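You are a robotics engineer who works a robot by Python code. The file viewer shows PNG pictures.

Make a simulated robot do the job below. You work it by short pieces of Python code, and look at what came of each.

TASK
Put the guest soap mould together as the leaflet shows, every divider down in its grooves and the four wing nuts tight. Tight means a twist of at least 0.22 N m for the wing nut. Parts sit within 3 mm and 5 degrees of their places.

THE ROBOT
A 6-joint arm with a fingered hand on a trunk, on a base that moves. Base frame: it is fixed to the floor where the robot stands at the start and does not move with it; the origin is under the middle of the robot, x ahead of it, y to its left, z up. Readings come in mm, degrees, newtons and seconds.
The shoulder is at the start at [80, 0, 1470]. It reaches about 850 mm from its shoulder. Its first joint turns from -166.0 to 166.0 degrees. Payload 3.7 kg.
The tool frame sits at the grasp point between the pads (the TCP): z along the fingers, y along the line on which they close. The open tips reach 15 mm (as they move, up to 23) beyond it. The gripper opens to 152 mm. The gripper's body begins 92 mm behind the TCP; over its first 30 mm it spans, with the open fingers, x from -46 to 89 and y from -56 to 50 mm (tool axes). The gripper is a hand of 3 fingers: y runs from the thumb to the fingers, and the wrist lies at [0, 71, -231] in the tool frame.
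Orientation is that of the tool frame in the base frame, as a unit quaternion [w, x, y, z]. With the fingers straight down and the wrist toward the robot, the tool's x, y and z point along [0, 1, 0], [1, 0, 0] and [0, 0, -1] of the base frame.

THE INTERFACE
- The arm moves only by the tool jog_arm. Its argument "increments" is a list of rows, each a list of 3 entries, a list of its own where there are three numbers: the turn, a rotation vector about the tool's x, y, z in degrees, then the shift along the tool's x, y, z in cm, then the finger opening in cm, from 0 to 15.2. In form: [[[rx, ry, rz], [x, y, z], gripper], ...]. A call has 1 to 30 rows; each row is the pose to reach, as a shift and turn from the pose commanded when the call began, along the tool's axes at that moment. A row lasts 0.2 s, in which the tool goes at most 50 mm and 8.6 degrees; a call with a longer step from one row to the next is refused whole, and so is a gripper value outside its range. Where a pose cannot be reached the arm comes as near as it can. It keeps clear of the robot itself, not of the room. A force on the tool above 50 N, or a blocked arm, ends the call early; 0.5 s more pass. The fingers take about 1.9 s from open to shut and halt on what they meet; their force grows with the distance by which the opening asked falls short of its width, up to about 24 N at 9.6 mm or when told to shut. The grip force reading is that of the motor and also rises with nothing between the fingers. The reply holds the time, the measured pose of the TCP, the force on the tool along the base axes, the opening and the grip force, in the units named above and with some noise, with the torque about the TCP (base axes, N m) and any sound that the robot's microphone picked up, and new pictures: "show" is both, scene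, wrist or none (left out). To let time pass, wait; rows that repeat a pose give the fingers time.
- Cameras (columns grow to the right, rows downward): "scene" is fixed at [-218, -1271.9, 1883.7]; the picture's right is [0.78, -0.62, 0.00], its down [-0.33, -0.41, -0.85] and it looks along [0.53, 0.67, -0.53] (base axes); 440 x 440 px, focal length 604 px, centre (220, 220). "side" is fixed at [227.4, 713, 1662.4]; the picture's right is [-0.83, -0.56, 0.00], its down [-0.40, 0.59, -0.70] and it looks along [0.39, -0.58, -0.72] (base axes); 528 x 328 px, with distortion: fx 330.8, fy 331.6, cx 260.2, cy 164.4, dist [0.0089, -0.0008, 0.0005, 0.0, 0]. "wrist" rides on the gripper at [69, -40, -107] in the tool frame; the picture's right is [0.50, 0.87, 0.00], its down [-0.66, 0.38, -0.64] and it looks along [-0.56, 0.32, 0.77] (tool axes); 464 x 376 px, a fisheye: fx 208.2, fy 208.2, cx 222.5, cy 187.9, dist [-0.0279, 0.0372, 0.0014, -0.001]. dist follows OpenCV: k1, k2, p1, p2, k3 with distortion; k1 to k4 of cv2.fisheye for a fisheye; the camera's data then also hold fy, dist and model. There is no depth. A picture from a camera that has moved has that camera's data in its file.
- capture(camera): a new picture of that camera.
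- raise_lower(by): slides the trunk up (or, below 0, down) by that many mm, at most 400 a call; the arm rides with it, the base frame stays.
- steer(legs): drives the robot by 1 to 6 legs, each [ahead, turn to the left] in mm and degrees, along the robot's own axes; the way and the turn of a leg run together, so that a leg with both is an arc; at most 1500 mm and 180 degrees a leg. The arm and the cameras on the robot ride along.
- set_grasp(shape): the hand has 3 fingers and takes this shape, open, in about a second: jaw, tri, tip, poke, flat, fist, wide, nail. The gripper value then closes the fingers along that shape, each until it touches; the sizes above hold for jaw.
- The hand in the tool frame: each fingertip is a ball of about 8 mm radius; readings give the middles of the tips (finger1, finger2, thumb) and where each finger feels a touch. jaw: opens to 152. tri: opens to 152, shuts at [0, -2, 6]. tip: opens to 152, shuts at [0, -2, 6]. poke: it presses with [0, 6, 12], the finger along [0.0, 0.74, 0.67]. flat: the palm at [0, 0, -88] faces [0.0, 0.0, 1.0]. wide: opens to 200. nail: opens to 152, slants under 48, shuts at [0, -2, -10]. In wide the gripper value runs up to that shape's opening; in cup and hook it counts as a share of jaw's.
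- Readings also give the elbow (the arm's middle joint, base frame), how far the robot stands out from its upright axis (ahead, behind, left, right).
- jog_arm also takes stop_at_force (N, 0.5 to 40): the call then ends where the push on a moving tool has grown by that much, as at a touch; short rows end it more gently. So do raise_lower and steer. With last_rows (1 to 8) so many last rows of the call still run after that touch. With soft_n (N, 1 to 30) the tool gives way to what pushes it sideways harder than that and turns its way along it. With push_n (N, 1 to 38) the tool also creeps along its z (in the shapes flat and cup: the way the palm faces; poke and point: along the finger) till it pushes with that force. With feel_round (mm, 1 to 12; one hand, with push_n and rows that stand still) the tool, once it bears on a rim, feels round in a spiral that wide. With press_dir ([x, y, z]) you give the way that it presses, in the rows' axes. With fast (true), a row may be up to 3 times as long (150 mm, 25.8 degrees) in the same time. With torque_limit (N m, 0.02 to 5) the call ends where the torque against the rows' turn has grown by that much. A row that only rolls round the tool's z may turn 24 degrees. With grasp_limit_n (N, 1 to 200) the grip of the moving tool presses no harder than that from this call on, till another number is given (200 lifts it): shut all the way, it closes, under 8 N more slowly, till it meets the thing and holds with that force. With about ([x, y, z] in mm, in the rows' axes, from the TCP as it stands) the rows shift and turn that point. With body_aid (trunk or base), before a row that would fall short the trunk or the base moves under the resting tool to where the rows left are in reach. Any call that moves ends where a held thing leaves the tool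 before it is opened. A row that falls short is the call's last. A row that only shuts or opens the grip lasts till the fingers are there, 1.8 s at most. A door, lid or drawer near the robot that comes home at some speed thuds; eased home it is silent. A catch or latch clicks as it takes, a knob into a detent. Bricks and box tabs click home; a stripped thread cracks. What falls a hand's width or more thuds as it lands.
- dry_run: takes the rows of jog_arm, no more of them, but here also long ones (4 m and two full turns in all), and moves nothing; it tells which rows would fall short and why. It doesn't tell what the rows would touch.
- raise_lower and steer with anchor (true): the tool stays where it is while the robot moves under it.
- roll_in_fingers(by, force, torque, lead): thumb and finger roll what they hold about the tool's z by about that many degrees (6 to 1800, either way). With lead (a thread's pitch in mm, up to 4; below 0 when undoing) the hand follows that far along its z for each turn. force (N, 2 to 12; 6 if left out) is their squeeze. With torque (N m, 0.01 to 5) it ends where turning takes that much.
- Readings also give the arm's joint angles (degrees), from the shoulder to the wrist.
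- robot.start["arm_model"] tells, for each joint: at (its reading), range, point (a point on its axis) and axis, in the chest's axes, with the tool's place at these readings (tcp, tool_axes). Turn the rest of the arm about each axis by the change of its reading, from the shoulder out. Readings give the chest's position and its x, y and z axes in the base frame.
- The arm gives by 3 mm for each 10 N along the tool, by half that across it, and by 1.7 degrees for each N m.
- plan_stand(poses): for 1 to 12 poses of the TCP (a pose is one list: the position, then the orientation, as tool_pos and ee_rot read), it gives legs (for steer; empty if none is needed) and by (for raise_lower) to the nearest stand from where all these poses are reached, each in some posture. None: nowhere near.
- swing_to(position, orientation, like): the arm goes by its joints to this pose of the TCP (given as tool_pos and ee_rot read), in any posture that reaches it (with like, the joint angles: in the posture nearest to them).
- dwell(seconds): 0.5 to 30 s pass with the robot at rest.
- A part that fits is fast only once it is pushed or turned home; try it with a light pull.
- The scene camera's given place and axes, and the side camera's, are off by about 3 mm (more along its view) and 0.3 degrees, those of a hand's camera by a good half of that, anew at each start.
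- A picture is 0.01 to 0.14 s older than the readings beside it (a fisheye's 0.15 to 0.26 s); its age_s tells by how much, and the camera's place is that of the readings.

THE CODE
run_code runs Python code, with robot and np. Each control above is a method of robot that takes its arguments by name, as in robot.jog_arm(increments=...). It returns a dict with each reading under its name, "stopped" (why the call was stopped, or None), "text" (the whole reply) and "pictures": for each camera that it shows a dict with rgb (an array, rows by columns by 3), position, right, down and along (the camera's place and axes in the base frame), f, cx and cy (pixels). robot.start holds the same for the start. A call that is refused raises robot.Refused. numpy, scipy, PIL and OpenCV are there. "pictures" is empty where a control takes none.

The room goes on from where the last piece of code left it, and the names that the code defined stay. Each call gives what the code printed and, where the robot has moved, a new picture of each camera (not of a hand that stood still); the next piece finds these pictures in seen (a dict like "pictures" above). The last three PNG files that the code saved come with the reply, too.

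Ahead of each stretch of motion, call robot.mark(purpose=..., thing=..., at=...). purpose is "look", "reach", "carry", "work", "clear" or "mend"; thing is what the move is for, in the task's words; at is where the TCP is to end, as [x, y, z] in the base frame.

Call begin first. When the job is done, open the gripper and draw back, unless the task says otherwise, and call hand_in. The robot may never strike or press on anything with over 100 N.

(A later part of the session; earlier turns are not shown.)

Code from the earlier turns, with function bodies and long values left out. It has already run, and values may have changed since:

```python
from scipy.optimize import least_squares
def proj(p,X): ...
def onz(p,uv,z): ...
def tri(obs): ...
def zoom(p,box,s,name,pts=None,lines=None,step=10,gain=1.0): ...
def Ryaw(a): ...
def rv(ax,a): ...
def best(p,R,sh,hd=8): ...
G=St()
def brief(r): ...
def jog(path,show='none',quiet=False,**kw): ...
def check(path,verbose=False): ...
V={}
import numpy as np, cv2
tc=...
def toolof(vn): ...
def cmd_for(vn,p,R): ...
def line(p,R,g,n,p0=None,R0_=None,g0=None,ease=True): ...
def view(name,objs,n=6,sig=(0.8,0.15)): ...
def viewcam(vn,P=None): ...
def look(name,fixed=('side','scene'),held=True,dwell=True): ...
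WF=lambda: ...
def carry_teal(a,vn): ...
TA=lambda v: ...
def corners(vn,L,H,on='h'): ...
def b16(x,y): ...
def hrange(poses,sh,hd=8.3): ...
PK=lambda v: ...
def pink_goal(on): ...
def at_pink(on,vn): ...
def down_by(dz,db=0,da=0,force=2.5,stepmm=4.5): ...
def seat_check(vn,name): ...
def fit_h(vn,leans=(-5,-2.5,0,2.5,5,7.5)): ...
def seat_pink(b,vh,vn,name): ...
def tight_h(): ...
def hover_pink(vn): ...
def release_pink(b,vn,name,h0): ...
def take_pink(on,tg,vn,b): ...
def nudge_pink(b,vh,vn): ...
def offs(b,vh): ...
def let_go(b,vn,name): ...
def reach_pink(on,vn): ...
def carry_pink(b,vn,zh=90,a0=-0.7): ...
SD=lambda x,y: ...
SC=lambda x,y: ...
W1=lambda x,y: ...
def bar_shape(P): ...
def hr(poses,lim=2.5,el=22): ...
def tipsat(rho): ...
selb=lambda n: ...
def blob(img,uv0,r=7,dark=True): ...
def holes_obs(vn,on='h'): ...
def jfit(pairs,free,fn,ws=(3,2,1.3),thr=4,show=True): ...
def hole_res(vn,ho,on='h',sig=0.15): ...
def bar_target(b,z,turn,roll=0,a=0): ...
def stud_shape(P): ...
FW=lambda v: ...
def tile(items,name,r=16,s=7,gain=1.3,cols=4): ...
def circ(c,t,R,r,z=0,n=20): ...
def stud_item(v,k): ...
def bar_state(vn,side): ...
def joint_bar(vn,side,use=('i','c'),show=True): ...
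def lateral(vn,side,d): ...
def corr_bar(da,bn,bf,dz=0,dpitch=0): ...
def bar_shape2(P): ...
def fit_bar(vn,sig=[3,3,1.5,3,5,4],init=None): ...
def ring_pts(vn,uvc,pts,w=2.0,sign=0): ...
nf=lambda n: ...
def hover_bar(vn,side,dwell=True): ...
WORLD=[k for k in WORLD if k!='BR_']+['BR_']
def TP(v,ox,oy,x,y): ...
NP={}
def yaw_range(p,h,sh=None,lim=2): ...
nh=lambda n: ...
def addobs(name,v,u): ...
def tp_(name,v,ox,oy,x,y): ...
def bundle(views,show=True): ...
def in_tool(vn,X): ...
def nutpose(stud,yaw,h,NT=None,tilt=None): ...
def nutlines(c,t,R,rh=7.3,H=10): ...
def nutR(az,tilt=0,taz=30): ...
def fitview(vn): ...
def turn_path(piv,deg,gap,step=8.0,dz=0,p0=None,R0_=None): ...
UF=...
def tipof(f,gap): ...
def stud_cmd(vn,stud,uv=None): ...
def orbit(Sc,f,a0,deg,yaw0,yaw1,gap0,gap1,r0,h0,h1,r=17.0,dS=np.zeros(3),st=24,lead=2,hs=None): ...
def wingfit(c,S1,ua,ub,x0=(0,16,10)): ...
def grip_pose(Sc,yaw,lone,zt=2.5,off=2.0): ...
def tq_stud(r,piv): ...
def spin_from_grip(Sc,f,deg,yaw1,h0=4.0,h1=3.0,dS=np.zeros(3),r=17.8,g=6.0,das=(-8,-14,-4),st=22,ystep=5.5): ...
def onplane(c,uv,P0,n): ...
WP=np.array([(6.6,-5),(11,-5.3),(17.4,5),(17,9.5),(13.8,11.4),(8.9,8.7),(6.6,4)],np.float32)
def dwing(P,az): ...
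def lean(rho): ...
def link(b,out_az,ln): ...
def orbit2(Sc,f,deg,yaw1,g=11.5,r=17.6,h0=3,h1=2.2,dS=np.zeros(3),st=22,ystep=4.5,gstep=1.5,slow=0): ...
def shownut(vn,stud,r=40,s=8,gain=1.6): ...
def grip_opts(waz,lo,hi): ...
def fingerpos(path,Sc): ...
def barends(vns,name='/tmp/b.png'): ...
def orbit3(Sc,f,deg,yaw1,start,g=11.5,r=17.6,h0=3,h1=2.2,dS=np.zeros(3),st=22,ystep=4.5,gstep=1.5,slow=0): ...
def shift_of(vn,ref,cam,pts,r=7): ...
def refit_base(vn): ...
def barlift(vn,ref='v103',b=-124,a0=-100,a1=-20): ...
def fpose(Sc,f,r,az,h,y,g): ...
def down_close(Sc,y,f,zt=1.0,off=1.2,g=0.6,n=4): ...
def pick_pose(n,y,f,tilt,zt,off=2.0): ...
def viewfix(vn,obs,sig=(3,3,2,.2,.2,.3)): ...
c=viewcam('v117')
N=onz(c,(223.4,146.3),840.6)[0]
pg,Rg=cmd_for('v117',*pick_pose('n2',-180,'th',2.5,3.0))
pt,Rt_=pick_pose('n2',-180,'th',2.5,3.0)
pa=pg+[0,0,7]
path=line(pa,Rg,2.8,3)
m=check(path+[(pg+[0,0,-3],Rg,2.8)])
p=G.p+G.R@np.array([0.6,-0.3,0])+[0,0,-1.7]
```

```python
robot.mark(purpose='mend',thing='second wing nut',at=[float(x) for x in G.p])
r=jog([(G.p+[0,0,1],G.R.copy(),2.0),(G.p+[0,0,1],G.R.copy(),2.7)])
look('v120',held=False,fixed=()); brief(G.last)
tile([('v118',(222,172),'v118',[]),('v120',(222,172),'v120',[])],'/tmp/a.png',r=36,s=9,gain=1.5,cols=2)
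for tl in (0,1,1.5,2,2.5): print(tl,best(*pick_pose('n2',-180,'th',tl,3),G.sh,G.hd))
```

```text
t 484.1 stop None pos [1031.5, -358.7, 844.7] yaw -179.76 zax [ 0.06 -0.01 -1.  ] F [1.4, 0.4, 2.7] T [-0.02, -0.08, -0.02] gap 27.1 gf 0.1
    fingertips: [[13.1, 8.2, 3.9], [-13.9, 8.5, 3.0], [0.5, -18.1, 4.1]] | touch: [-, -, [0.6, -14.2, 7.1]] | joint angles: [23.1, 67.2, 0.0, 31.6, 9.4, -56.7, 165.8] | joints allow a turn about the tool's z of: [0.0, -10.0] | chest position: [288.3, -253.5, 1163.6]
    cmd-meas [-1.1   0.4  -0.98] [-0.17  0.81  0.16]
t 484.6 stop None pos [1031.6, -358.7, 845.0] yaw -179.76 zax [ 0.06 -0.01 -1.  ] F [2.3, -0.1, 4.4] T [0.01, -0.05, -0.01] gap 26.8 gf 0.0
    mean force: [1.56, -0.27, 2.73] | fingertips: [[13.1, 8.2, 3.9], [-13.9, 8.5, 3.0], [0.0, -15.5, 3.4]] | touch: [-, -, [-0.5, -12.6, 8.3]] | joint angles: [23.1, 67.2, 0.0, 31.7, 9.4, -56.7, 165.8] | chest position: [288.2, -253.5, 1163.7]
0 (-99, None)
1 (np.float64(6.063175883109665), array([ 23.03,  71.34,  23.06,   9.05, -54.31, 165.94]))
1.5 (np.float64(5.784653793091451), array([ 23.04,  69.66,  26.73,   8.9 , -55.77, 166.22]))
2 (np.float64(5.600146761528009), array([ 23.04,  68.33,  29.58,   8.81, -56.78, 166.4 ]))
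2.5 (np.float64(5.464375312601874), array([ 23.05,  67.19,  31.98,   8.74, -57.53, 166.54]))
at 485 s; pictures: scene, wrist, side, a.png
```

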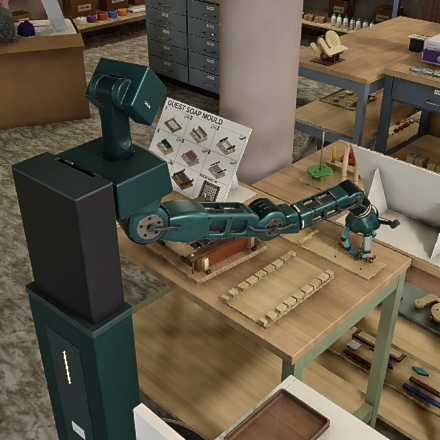

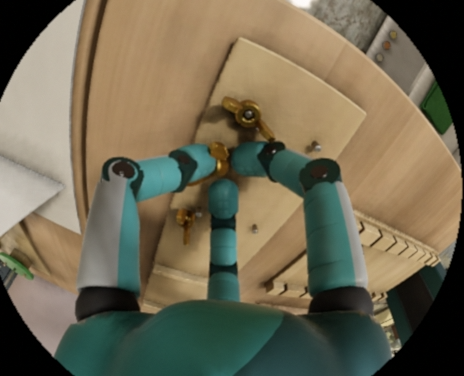

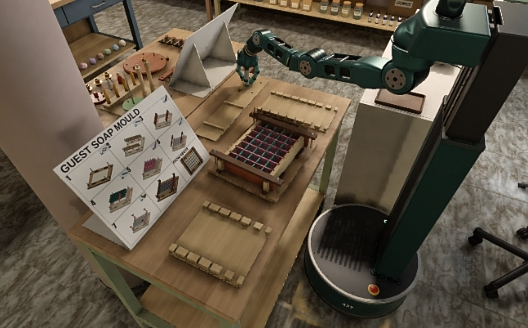

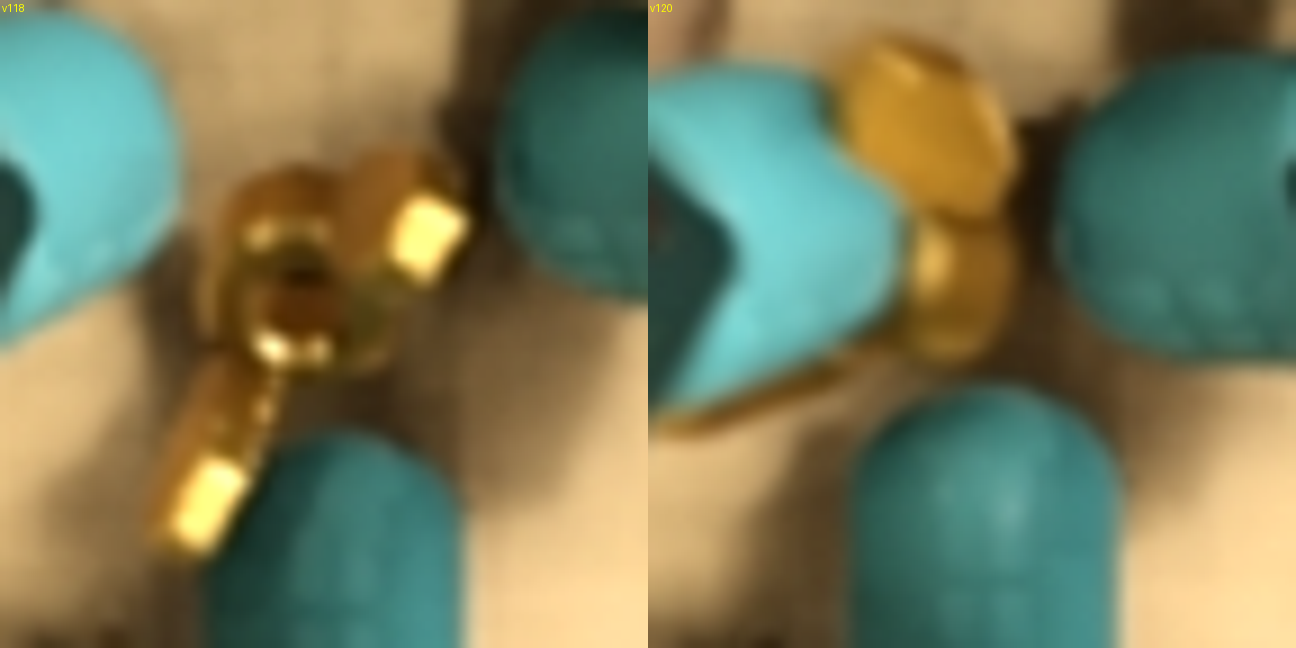

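```python
view('v120b',WORLD,n=16)
def nutpts():
    L=[]; a=np.linspace(0,2*np.pi,48,endpoint=False)
    for r_,z in((7.6,0),(7.3,10),(3,10)): L.append(np.c_[r_*np.cos(a),r_*np.sin(a),np.full(48,z)])
    W=np.vstack([np.linspace(p,q,8) for p,q in zip(WP,np.roll(WP,-1,0))])
    for s in(-1,1):
        for y in(-2,2): L.append(np.c_[s*W[:,0],np.full(len(W),y),W[:,1]+10])
    return L
NUTL=nutpts()
def nutov(c,t,R): return [proj(c,t+P@R.T) for P in NUTL]
items=[]
for tl in (30,45,60,75):
    R=rv(np.cross([0,0,-1.],[0,-1,0]),tl)@nutR(0)   # top toward thumb
    # keep lowest rim point on the tray, upper bottom-rim point near pixel (226,168)
    low=np.vstack(NUTL)@R.T; tz=16.3-low[:,2].max()
    up=R@np.array([0,-7.6,0]) if (R@np.array([0,-7.6,0]))[2]<0 else R@np.array([0,7.6,0])
    P=onz(tc,(225.5,168.5),tz+up[2])[0]; t=P-up
    items.append(('v120b',(215,166),'%d %s'%(tl,t.round(1)),nutov(tc,t,R)))
tile(items,'/tmp/a.png',r=36,s=8,gain=1.5,cols=2)
zoom(V['v120b'],(165,125,265,215),10,'/tmp/b.png',gain=1.7)
```

```text
at 485 s; pictures: a.png, b.png
```

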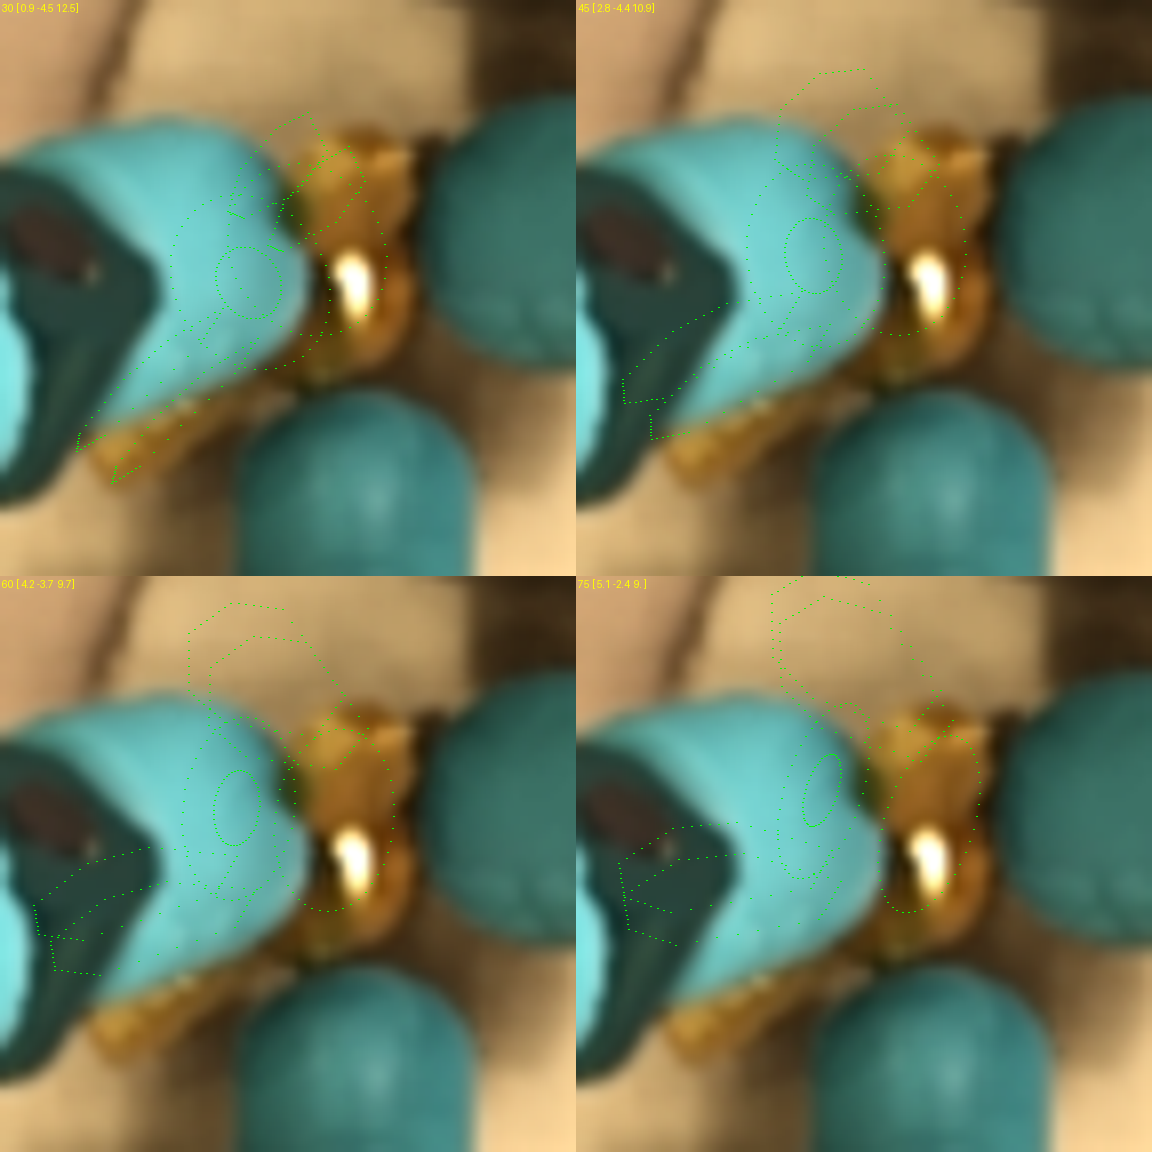

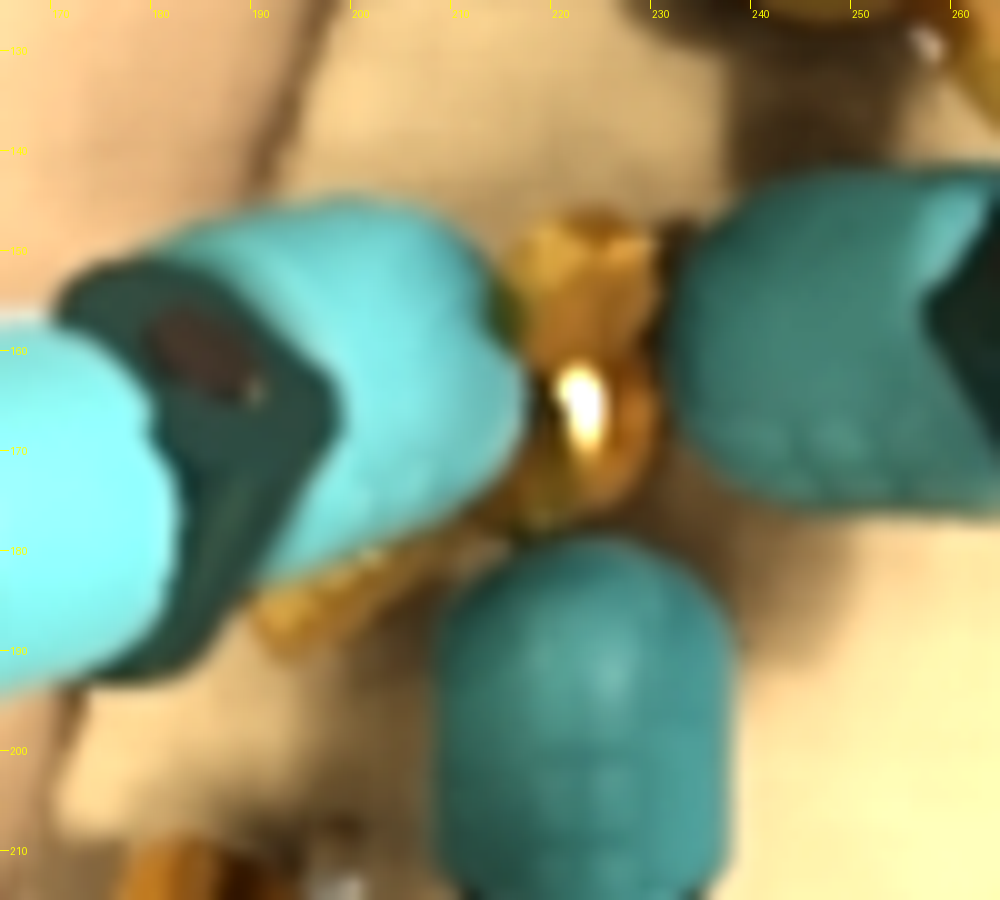

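```python
p0=G.p.copy(); R=G.R.copy(); sh=R@np.array([0,1.8,0])
path=[(p0+sh*0.5+[0,0,0.5],R,1.3),(p0+sh+[0,0,2],R,1.3),(p0+sh+[0,0,4],R,1.3),(p0+sh+[0,0,7],R,1.3),(p0+sh+[0,0,10],R,1.3),(p0+sh+[0,0,12],R,1.3)]
r=jog(path)
look('v121',held=False,fixed=()); brief(G.last)
tile([('v118',(222,172),'v118',[]),('v121',(222,166),'v121',[])],'/tmp/a.png',r=36,s=9,gain=1.5,cols=2)
```

```text
t 486.8 stop None pos [1027.7, -359.0, 854.2] yaw -179.68 zax [ 0.05 -0.01 -1.  ] F [-0.1, 0.2, 0.6] T [-0.01, -0.01, 0.0] gap 15.9 gf 5.0
    fingertips: [[8.9, 5.6, 4.2], [-10.0, 5.7, 4.1], [-0.2, -15.8, 5.2]] | touch: [[7.3, 0.5, 6.2], [-9.0, -1.0, 3.9], [-1.0, -10.1, 5.1]] | joint angles: [23.2, 66.6, 0.0, 35.5, 9.2, -60.0, 166.3] | joints allow a turn about the tool's z of: [0.0, -20.0] | chest position: [288.6, -253.5, 1163.6]
    cmd-meas [0.91 0.69 1.44] [-0.09  0.57  0.08]
t 487.4 stop None pos [1027.7, -359.0, 854.2] yaw -179.68 zax [ 0.05 -0.01 -1.  ] F [-1.0, -0.8, 0.9] T [0.06, -0.03, -0.03] gap 14.5 gf 4.9
    mean force: [-0.36, 0.23, 0.0] | fingertips: [[8.9, 5.6, 4.2], [-10.0, 5.7, 4.1], [0.0, -14.9, 6.0]] | touch: [[5.2, -0.2, 5.8], [-8.1, -1.2, 4.6], [-0.4, -10.5, 4.3]] | joint angles: [23.2, 66.6, 0.0, 35.5, 9.2, -60.0, 166.2] | chest position: [288.6, -253.5, 1163.6]
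at 487 s; pictures: scene, wrist, side, a.png
```

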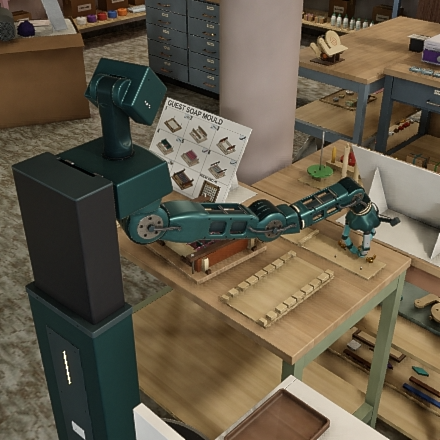

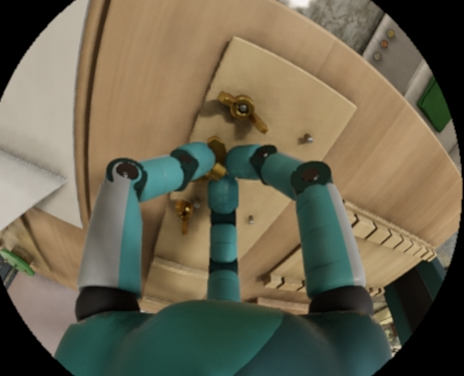

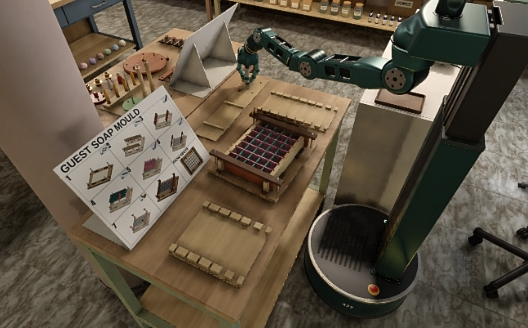

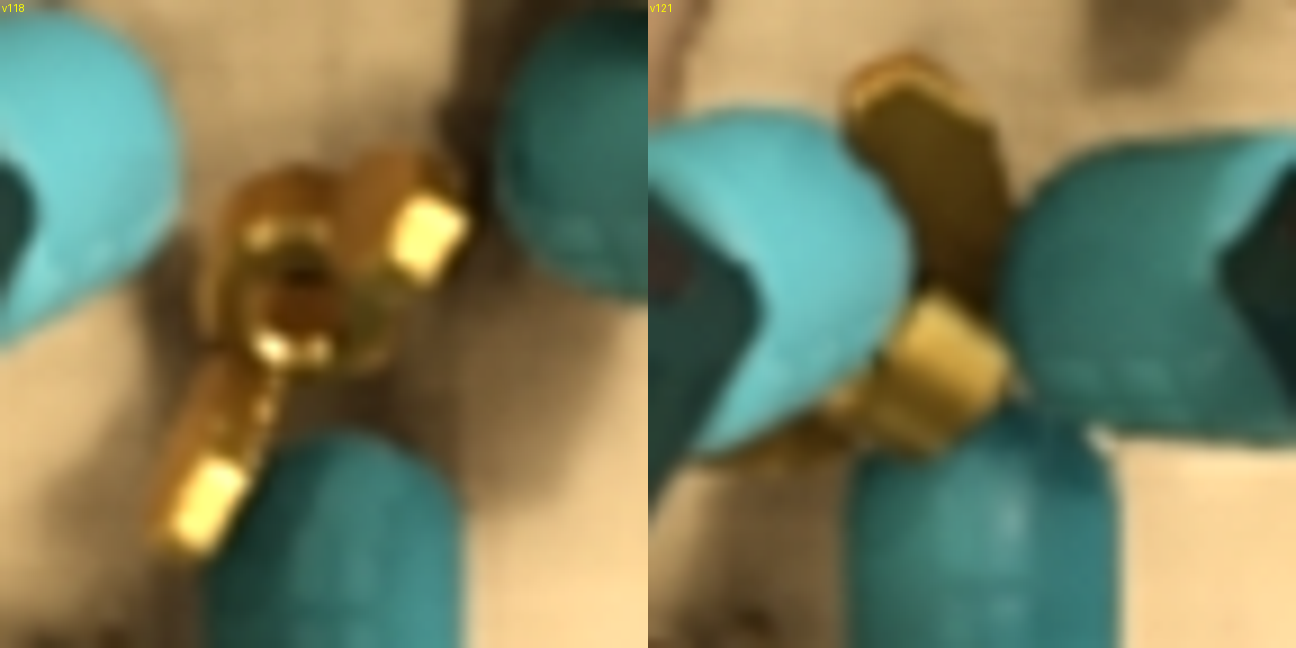

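```python
view('v121b',WORLD,n=20)
zoom(V['v121b'],(170,125,260,205),12,'/tmp/b.png',gain=2.0,step=5)
items=[]
for tl in (60,75,90,105):
    R=rv(np.cross([0,0,-1.],[0,-1,0]),tl)@nutR(0)
    ax=R[:,2]; t=np.array([-1.2,-5.0,5.0])-ax*5
    items.append(('v121b',(215,164),'%d %s'%(tl,t.round(1)),nutov(tc,t,R)))
tile(items,'/tmp/a.png',r=36,s=8,gain=1.8,cols=2)
print(G.last['text'])
```

```text
time_s: 487.4
tool_pos: [1027.7, -359.0, 854.2]
ee_rot: [-0.016, 0.709, -0.705, 0.021]
wrist_force: [-1.0, -0.8, 0.9]
mean force: [-0.36, 0.23, 0.0]
ft_torque: [0.06, -0.03, -0.03]
finger_gap: 14.5
grip_force: 4.9
shape: jaw
fingertips: [[8.9, 5.6, 4.2], [-10.0, 5.7, 4.1], [0.0, -14.9, 6.0]]
touch: [[5.2, -0.2, 5.8], [-8.1, -1.2, 4.6], [-0.4, -10.5, 4.3]]
joint angles: [23.2, 66.6, 0.0, 35.5, 9.2, -60.0, 166.2]
elbow: [686.8, -304.6, 1061.0]
trunk travel left (down, up): [-525.0, 315.0]
robot x, y, heading: [288.9, -251.7, 11.6]
stands out: [765.0, 268.0, 304.0, 351.0]
chest position: [288.6, -253.5, 1163.6]
chest axes: [[0.9802, 0.198, -0.0001], [-0.198, 0.9802, 0.0001], [0.0001, -0.0001, 1.0]]
at 487 s; pictures: b.png, a.png
```

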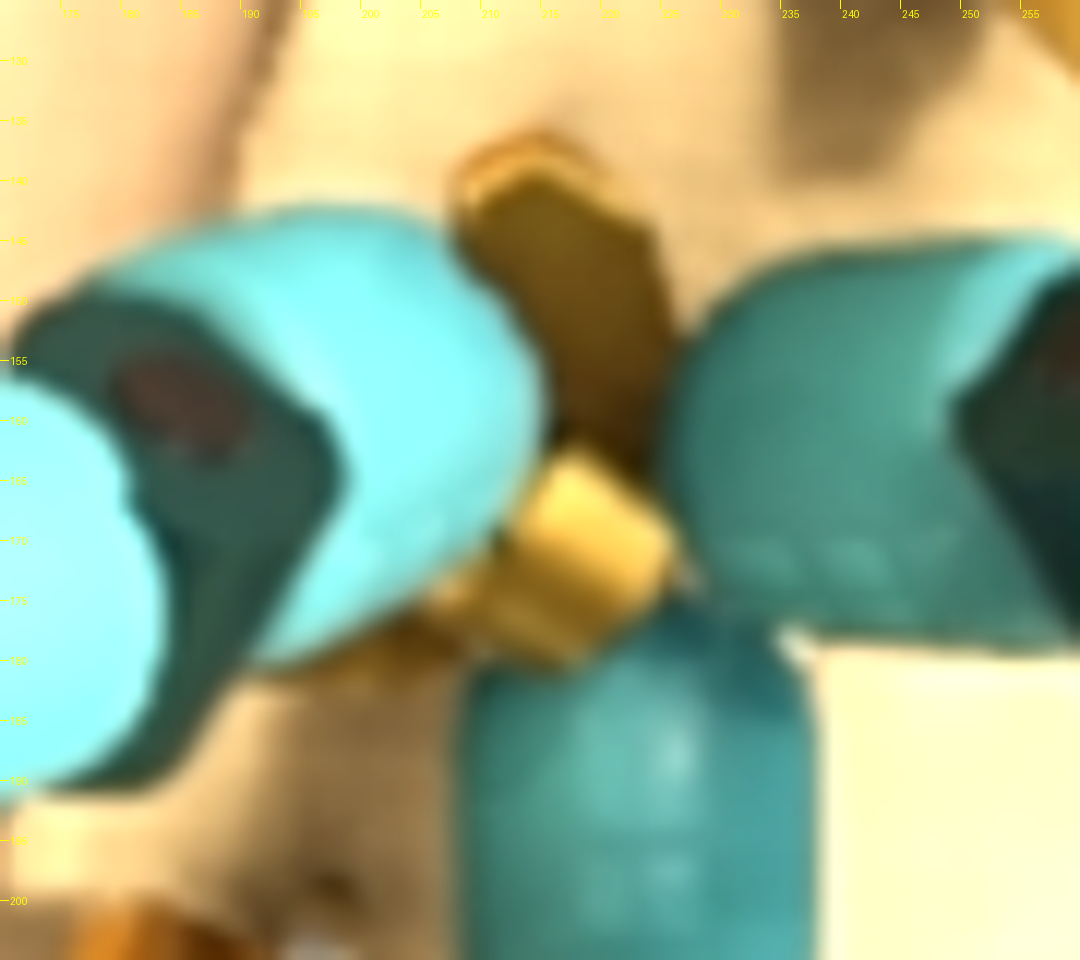

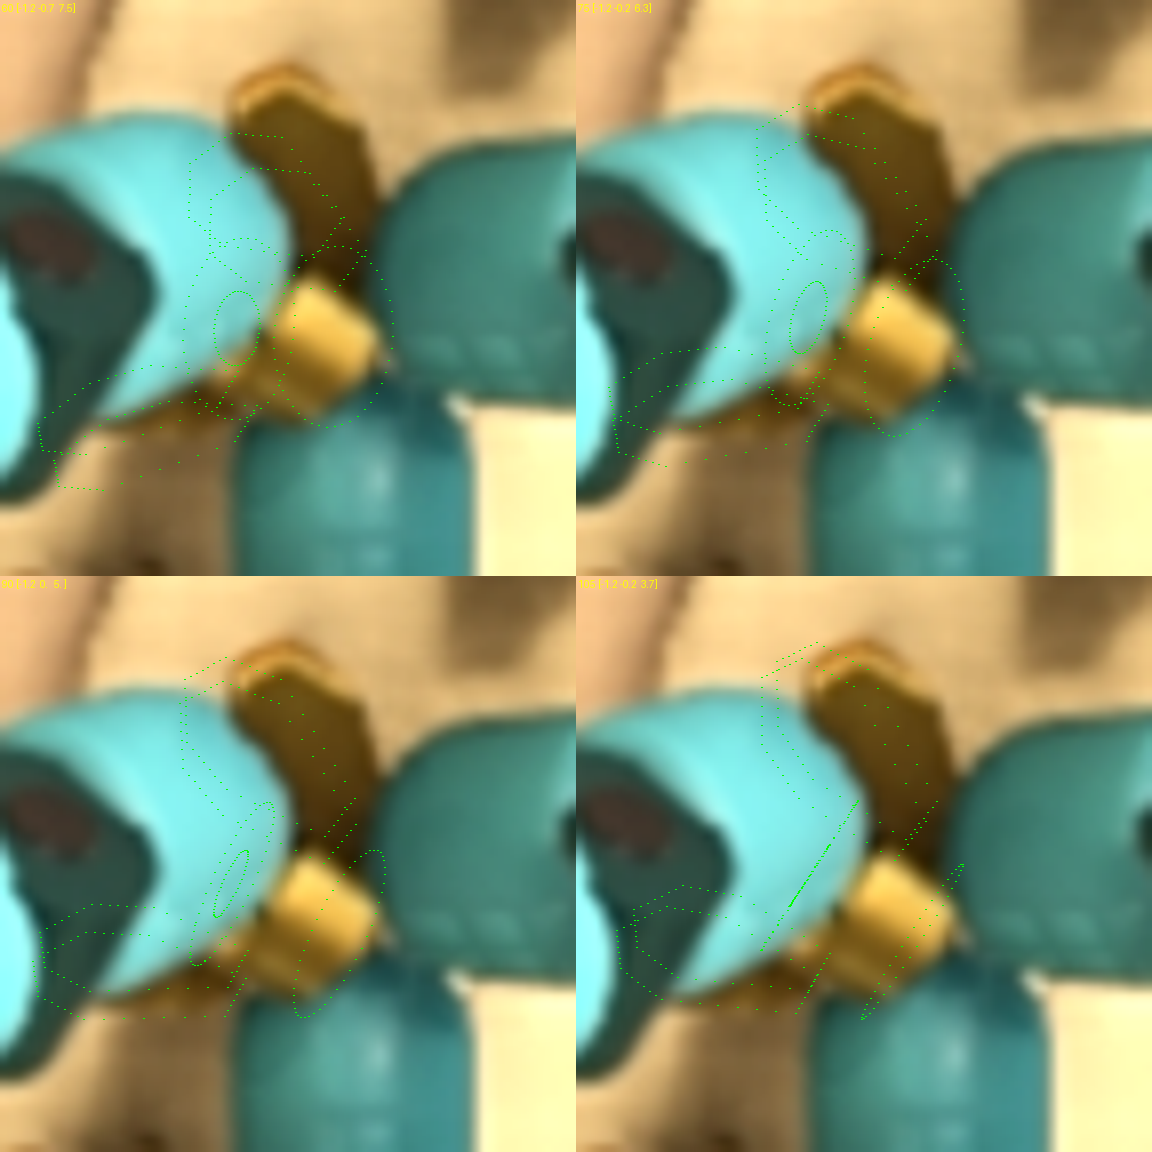

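```python
R=Ryaw(-178.5)
pl=np.array([999,-358.5,851.])
path=line(pl,R,1.3,4); m=check(path+[(pl+[0,0,-10],R,1.3)]); assert m>2
robot.mark(purpose='mend',thing='second wing nut',at=[999,-358.5,844])
jog(path,quiet=True)
r=jog(line(pl+[0,0,-10],R,1.3,7,ease=False),stop_at_force=2.8)
look('v122',held=False,fixed=()); brief(G.last)
tile([('v121',(218,166),'v121',[]),('v122',(218,166),'v122',[])],'/tmp/a.png',r=36,s=9,gain=1.5,cols=2)
```

```text
rows 5 min margin 5.8
t 490.9 stop stopped in row 7: the force on the tool changed by as much as was asked; the commanded pose now lies on the row's line, as far along as the tool got pos [998.3, -359.9, 841.9] yaw -179.03 zax [ 0.  0. -1.] F [-0.5, 0.1, 1.5] T [-0.01, 0.0, -0.01] gap 14.6 gf 3.5
    fingertips: [[8.5, 4.9, 4.6], [-10.0, 5.7, 4.9], [0.4, -15.1, 4.8]] | touch: [[7.5, -2.1, 8.4], [-8.9, -1.7, 4.4], [-0.6, -9.6, 5.1]] | joint angles: [23.7, 59.9, 0.0, 48.5, 9.2, -69.1, 166.5] | joints allow a turn about the tool's z of: [0.0, -40.0] | chest position: [288.3, -253.5, 1163.6] | stopped in row 7: the force on the tool changed by as much as was asked; the commanded pose now lies on the row's line, as far along as the tool got
    cmd-meas [0. 0. 0.] [0. 0. 0.]
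t 491.5 stop None pos [998.5, -359.9, 841.9] yaw -179.03 zax [ 0.  0. -1.] F [-0.3, -0.7, 0.9] T [0.03, 0.01, 0.03] gap 14.5 gf 5.2
    mean force: [-0.21, -0.07, 0.75] | fingertips: [[10.3, 5.3, 5.1], [-10.6, 5.9, 4.8], [0.4, -15.1, 4.8]] | touch: [[9.1, -1.7, 8.3], [-9.6, 0.2, 3.6], [-1.1, -8.5, 4.8]] | joint angles: [23.7, 59.9, 0.0, 48.5, 9.2, -69.1, 166.5] | chest position: [288.4, -253.5, 1163.6]
at 491 s; pictures: scene, wrist, side, a.png
```

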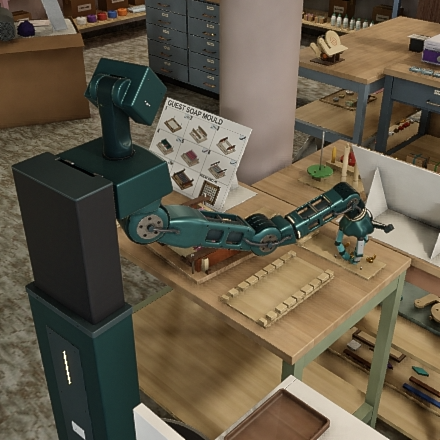

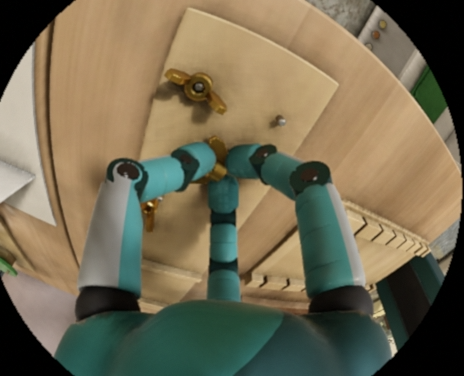

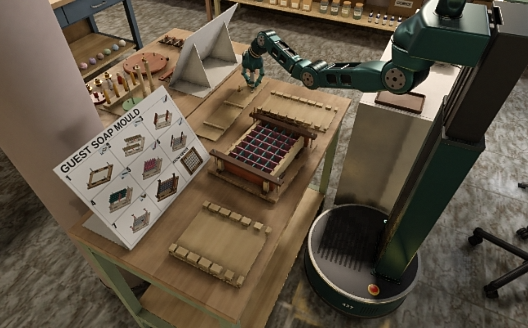

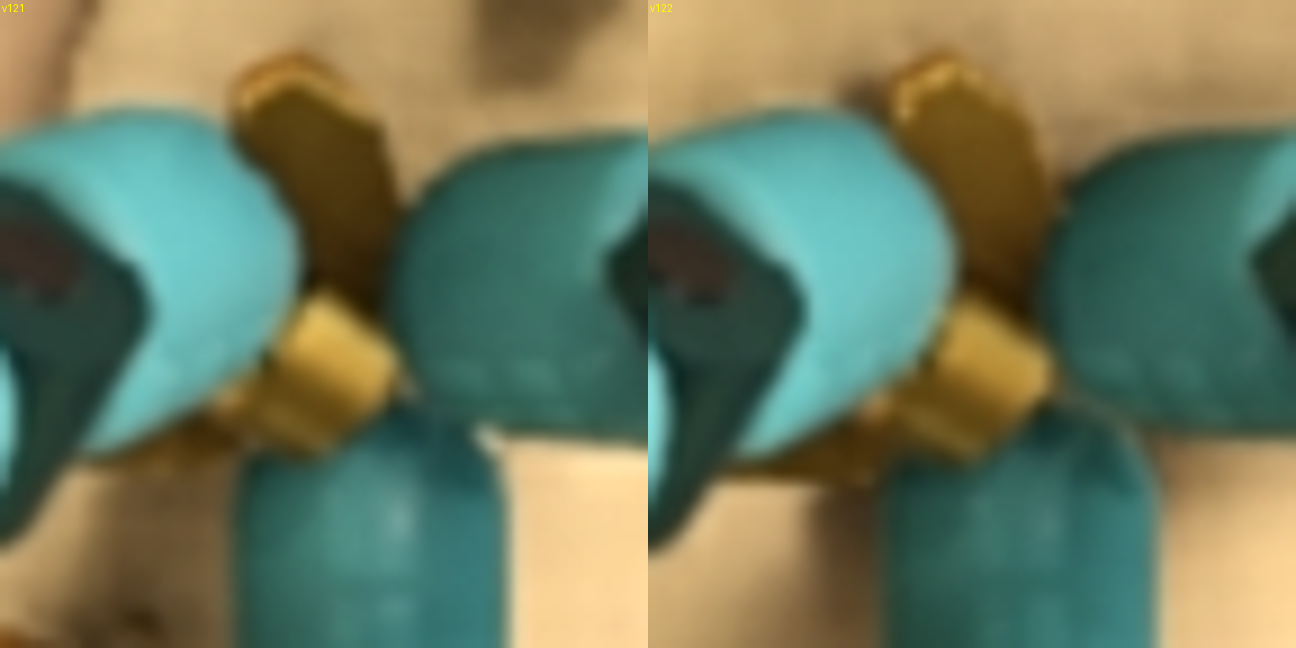

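```python
p0=G.p.copy(); R=G.R.copy()
r=jog([(p0+[0,0,1],R,2.4),(p0+[0,0,1.2],R,3.6),(p0+[0,0,1.2],R,3.6),(p0+[0,0,8],R,3.6),(p0+[0,0,17],R,3.6),(p0+[0,0,22],R,3.6)])
look('v123',held=False); brief(G.last)
zoom(V['v123'],(170,110,270,200),11,'/tmp/a.png',gain=1.6,step=5)
```

```text
t 493.8 stop None pos [998.6, -358.2, 863.5] yaw -179.03 zax [ 0.  0. -1.] F [-0.1, 0.5, -0.3] T [0.04, 0.0, -0.01] gap 36.4 gf 0.1
    fingertips: [[22.1, 11.9, 6.1], [-22.4, 13.0, 5.9], [0.4, -26.1, 6.0]] | joint angles: [23.7, 61.2, 0.0, 50.5, 9.0, -72.3, 167.0] | joints allow a turn about the tool's z of: [0.0, -40.0] | chest position: [288.5, -253.5, 1163.6]
    cmd-meas [-0.3 -1.7  0.4] [0. 0. 0.]
t 494.3 stop None pos [998.6, -358.2, 863.4] yaw -179.03 zax [ 0.  0. -1.] F [-1.6, 0.7, -0.5] T [-0.02, 0.02, -0.01] gap 36.4 gf 0.1
    mean force: [-0.08, -0.05, -0.36] | fingertips: [[22.1, 11.9, 6.1], [-22.4, 13.0, 5.9], [0.4, -26.1, 6.0]] | joint angles: [23.7, 61.2, 0.0, 50.5, 9.0, -72.3, 167.0] | chest position: [288.5, -253.5, 1163.7]
at 494 s; pictures: scene, wrist, side, a.png
```

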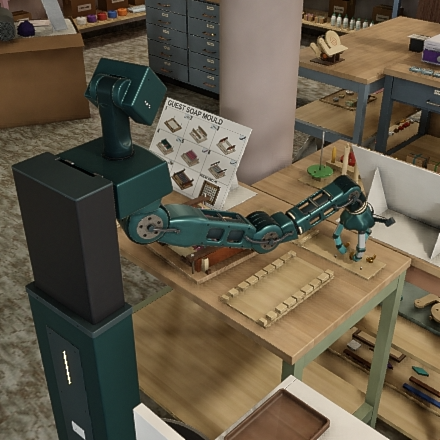

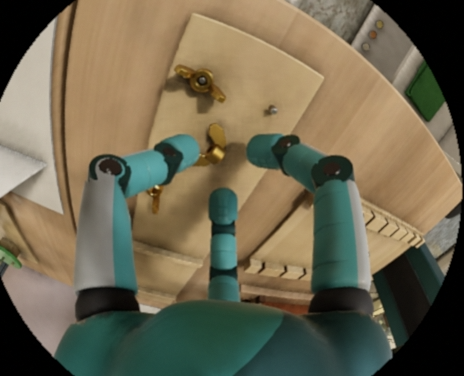

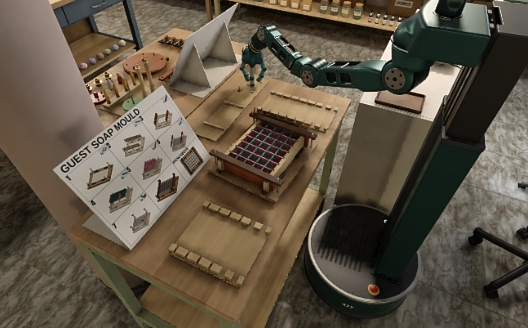

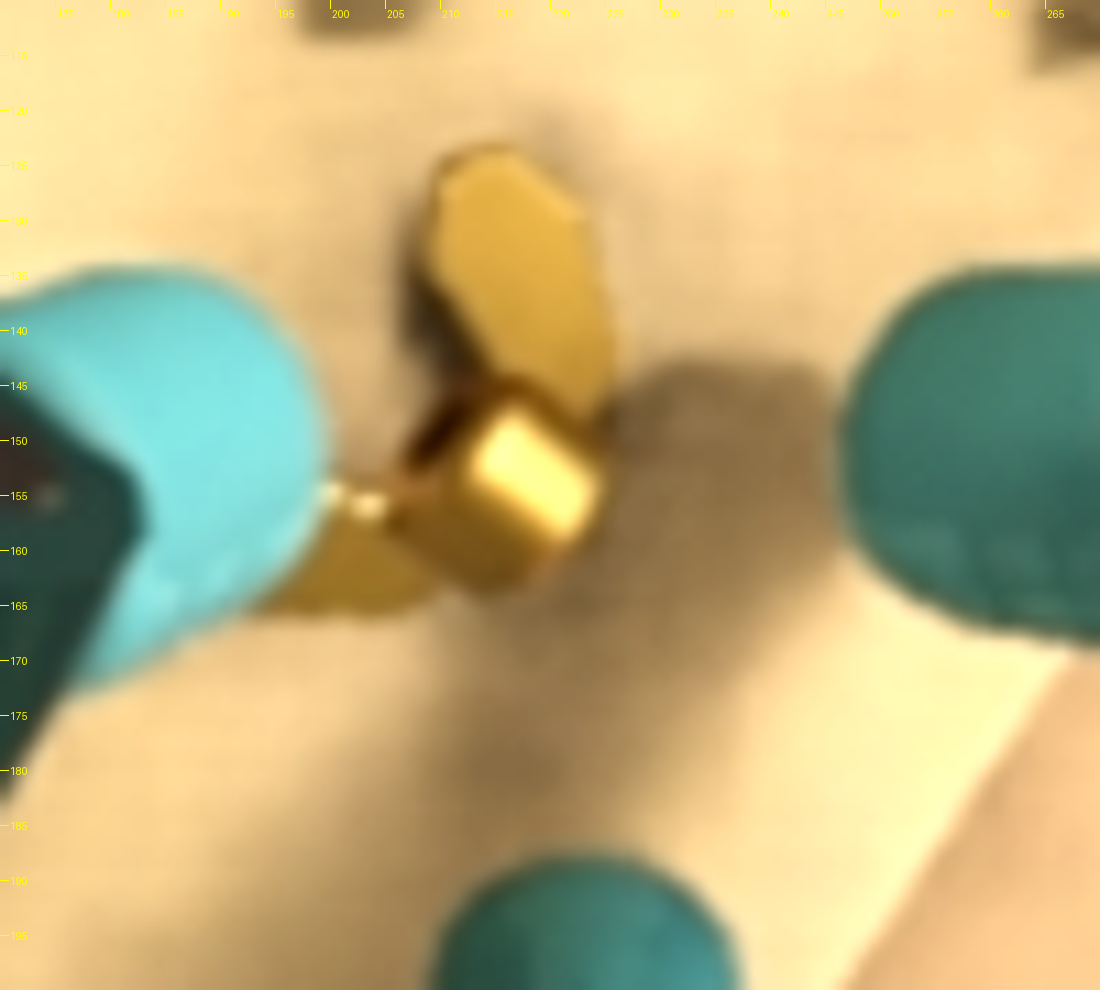

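```python
zoom(V['v123'],(140,50,330,230),5,'/tmp/b.png',gain=1.3,pts=proj(viewcam('v123'),[NP[k] for k in ('n3','n3a','n3b','n1','n1a','c1','c2')]+[np.r_[NP['n4'][:2],837.7]]))
NP['peg4']=np.r_[NP['n4'][:2],837.7]
viewfix('v123',{'n3':(202.3,80.3),'peg4':(273.2,110.8),'c1':(193.5,14),'c2':(323.8,77.5)})
c=viewcam('v123')
def lying(x,y,az,roll):
    """bottom-face centre at x,y; axis (to the top) points to az"""
    a=np.array([np.cos(np.radians(az)),np.sin(np.radians(az)),0]); w=rv(a,roll)@np.cross(a,[0,0,1.])
    return np.array([x,y,838.3]),np.stack([w,np.cross(a,w),a],1)
def res(x):
    t,R=lying(*x); s=1 if R[1,0]<0 else -1
    up=2*(1 if R[2,1]>0 else -1)
    P=lambda r_,h,sg=1: t+R@np.array([sg*s*r_,up,h+10])
    return np.r_[proj(c,P(17.4,4))[0]-(223,129.5),proj(c,P(17,9.3))[0]-(215.7,124),proj(c,P(13.8,11.4))[0]-(210.3,126.3),proj(c,P(8.9,8.7))[0]-(209.5,134),proj(c,P(11,-5.3))[0]-(225.8,143),proj(c,P(11,-5.3,-1))[0]-(205,165.8),
                 proj(c,t+R@[0,0,5])[0]-(215.8,154.2)]
s=least_squares(res,[1000,-358,0,0]); print(s.x,s.fun.round(1))
tN,RN=lying(*s.x)
tile([('v123',(213,148),'fit',nutov(c,tN,RN))],'/tmp/a.png',r=32,s=14,gain=1.5,cols=1)
print(in_tool('v123',tN),toolof('v123')[0])
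```

```text
[-4.04  2.1   2.29 -0.02  0.04  0.21] [ 0.  -0.6  0.4 -0.9 -2.2  2.5  0.3  1.5]
[ 995.29 -353.3   -12.26   16.25] [-0.9 -0.5  0.5  0.8  0.7  0.  -0.2 -0.1 -0.2  0.5  1.  -0.2 -0.9 -0.6]
[-4.2   0.36 27.74] [ 995.63 -357.51  866.04]
at 494 s; pictures: b.png, a.png
```

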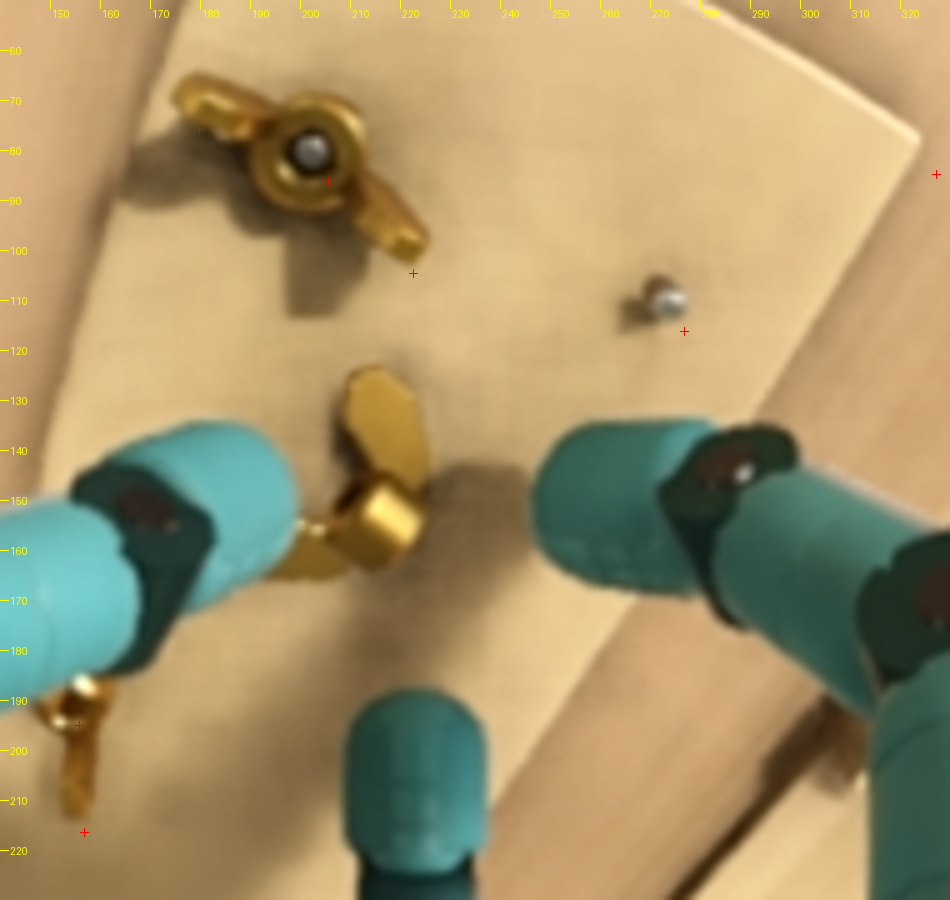

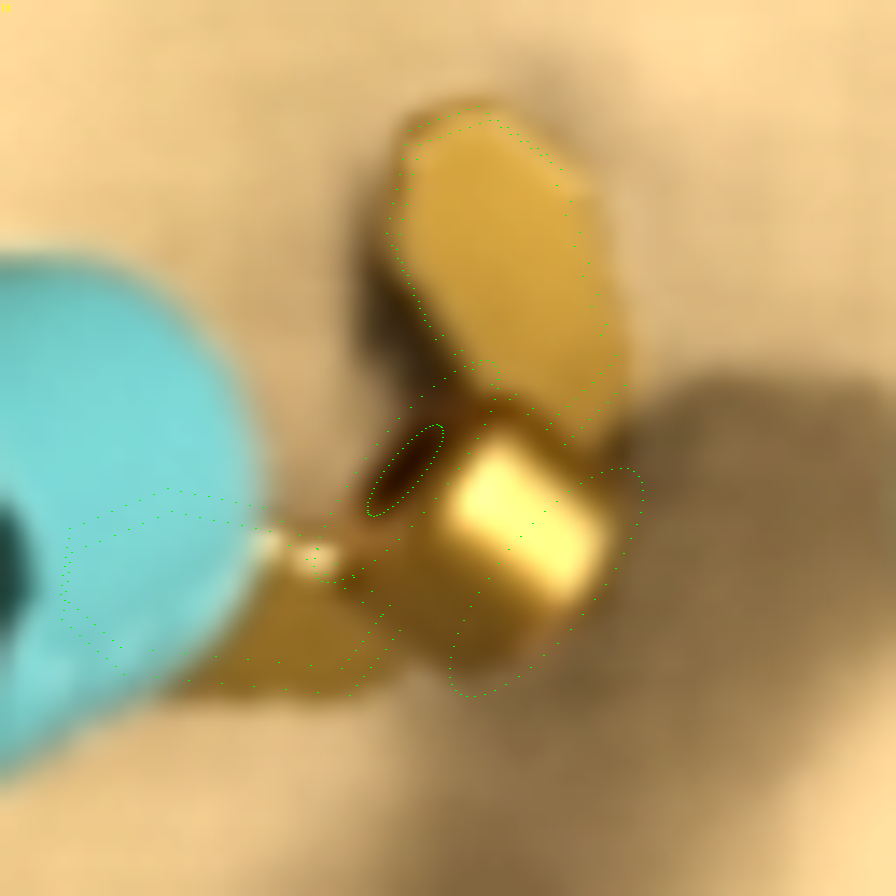

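```python
axN=RN[:,2].copy(); R=G.R.copy(); pt,Rt_=toolof('v123')
tgt=tN+axN*3.5+[0,0,6.9]
d=Rt_.T@(tgt-pt)-np.array([0.4,-24.6,15.5]); print(d)
pa=G.p+R@np.array([d[0],d[1],d[2]-3.5])
path=line(pa,R,3.6,3); m=check(path); assert m>2
jog(path,quiet=True)
r=jog(line(pa+[0,0,-8],R,3.6,8,ease=False),stop_at_force=2.7)
look('v124',held=False); brief(G.last)
viewfix('v124',{}) if False else None
zoom(V['v124'],(140,110,240,200),11,'/tmp/a.png',gain=1.6,step=5)
```

```text
[-3.78 21.53  5.36]
rows 3 min margin 4.3
t 497.5 stop stopped in row 8: the force on the tool changed by as much as was asked; the commanded pose now lies on the row's line, as far along as the tool got pos [978.0, -356.2, 859.0] yaw -179.03 zax [ 0.01  0.   -1.  ] F [0.9, 0.2, 1.8] T [-0.01, -0.05, 0.02] gap 34.9 gf 0.1
    fingertips: [[22.1, 11.9, 6.1], [-22.4, 13.0, 5.9], [0.4, -26.1, 6.0]] | touch: [-, -, [2.1, -27.2, 16.2]] | joint angles: [23.9, 55.6, 0.0, 61.3, 8.9, -77.5, 167.7] | joints allow a turn about the tool's z of: [0.0, -60.0] | chest position: [288.2, -253.5, 1163.7] | stopped in row 8: the force on the tool changed by as much as was asked; the commanded pose now lies on the row's line, as far along as the tool got
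    cmd-meas [0. 0. 0.] [0. 0. 0.]
t 498.0 stop None pos [978.1, -356.2, 859.2] yaw -179.03 zax [ 0.01  0.   -1.  ] F [0.6, 0.6, 2.1] T [0.01, -0.06, 0.01] gap 34.3 gf 0.0
    mean force: [0.25, 0.28, 1.97] | fingertips: [[22.1, 11.9, 6.1], [-22.4, 13.0, 5.9], [0.5, -26.6, 6.9]] | touch: [-, -, [2.4, -28.0, 15.8]] | joint angles: [23.9, 55.6, 0.0, 61.4, 8.9, -77.5, 167.7] | chest position: [288.2, -253.5, 1163.7]
at 498 s; pictures: scene, wrist, side, a.png
```

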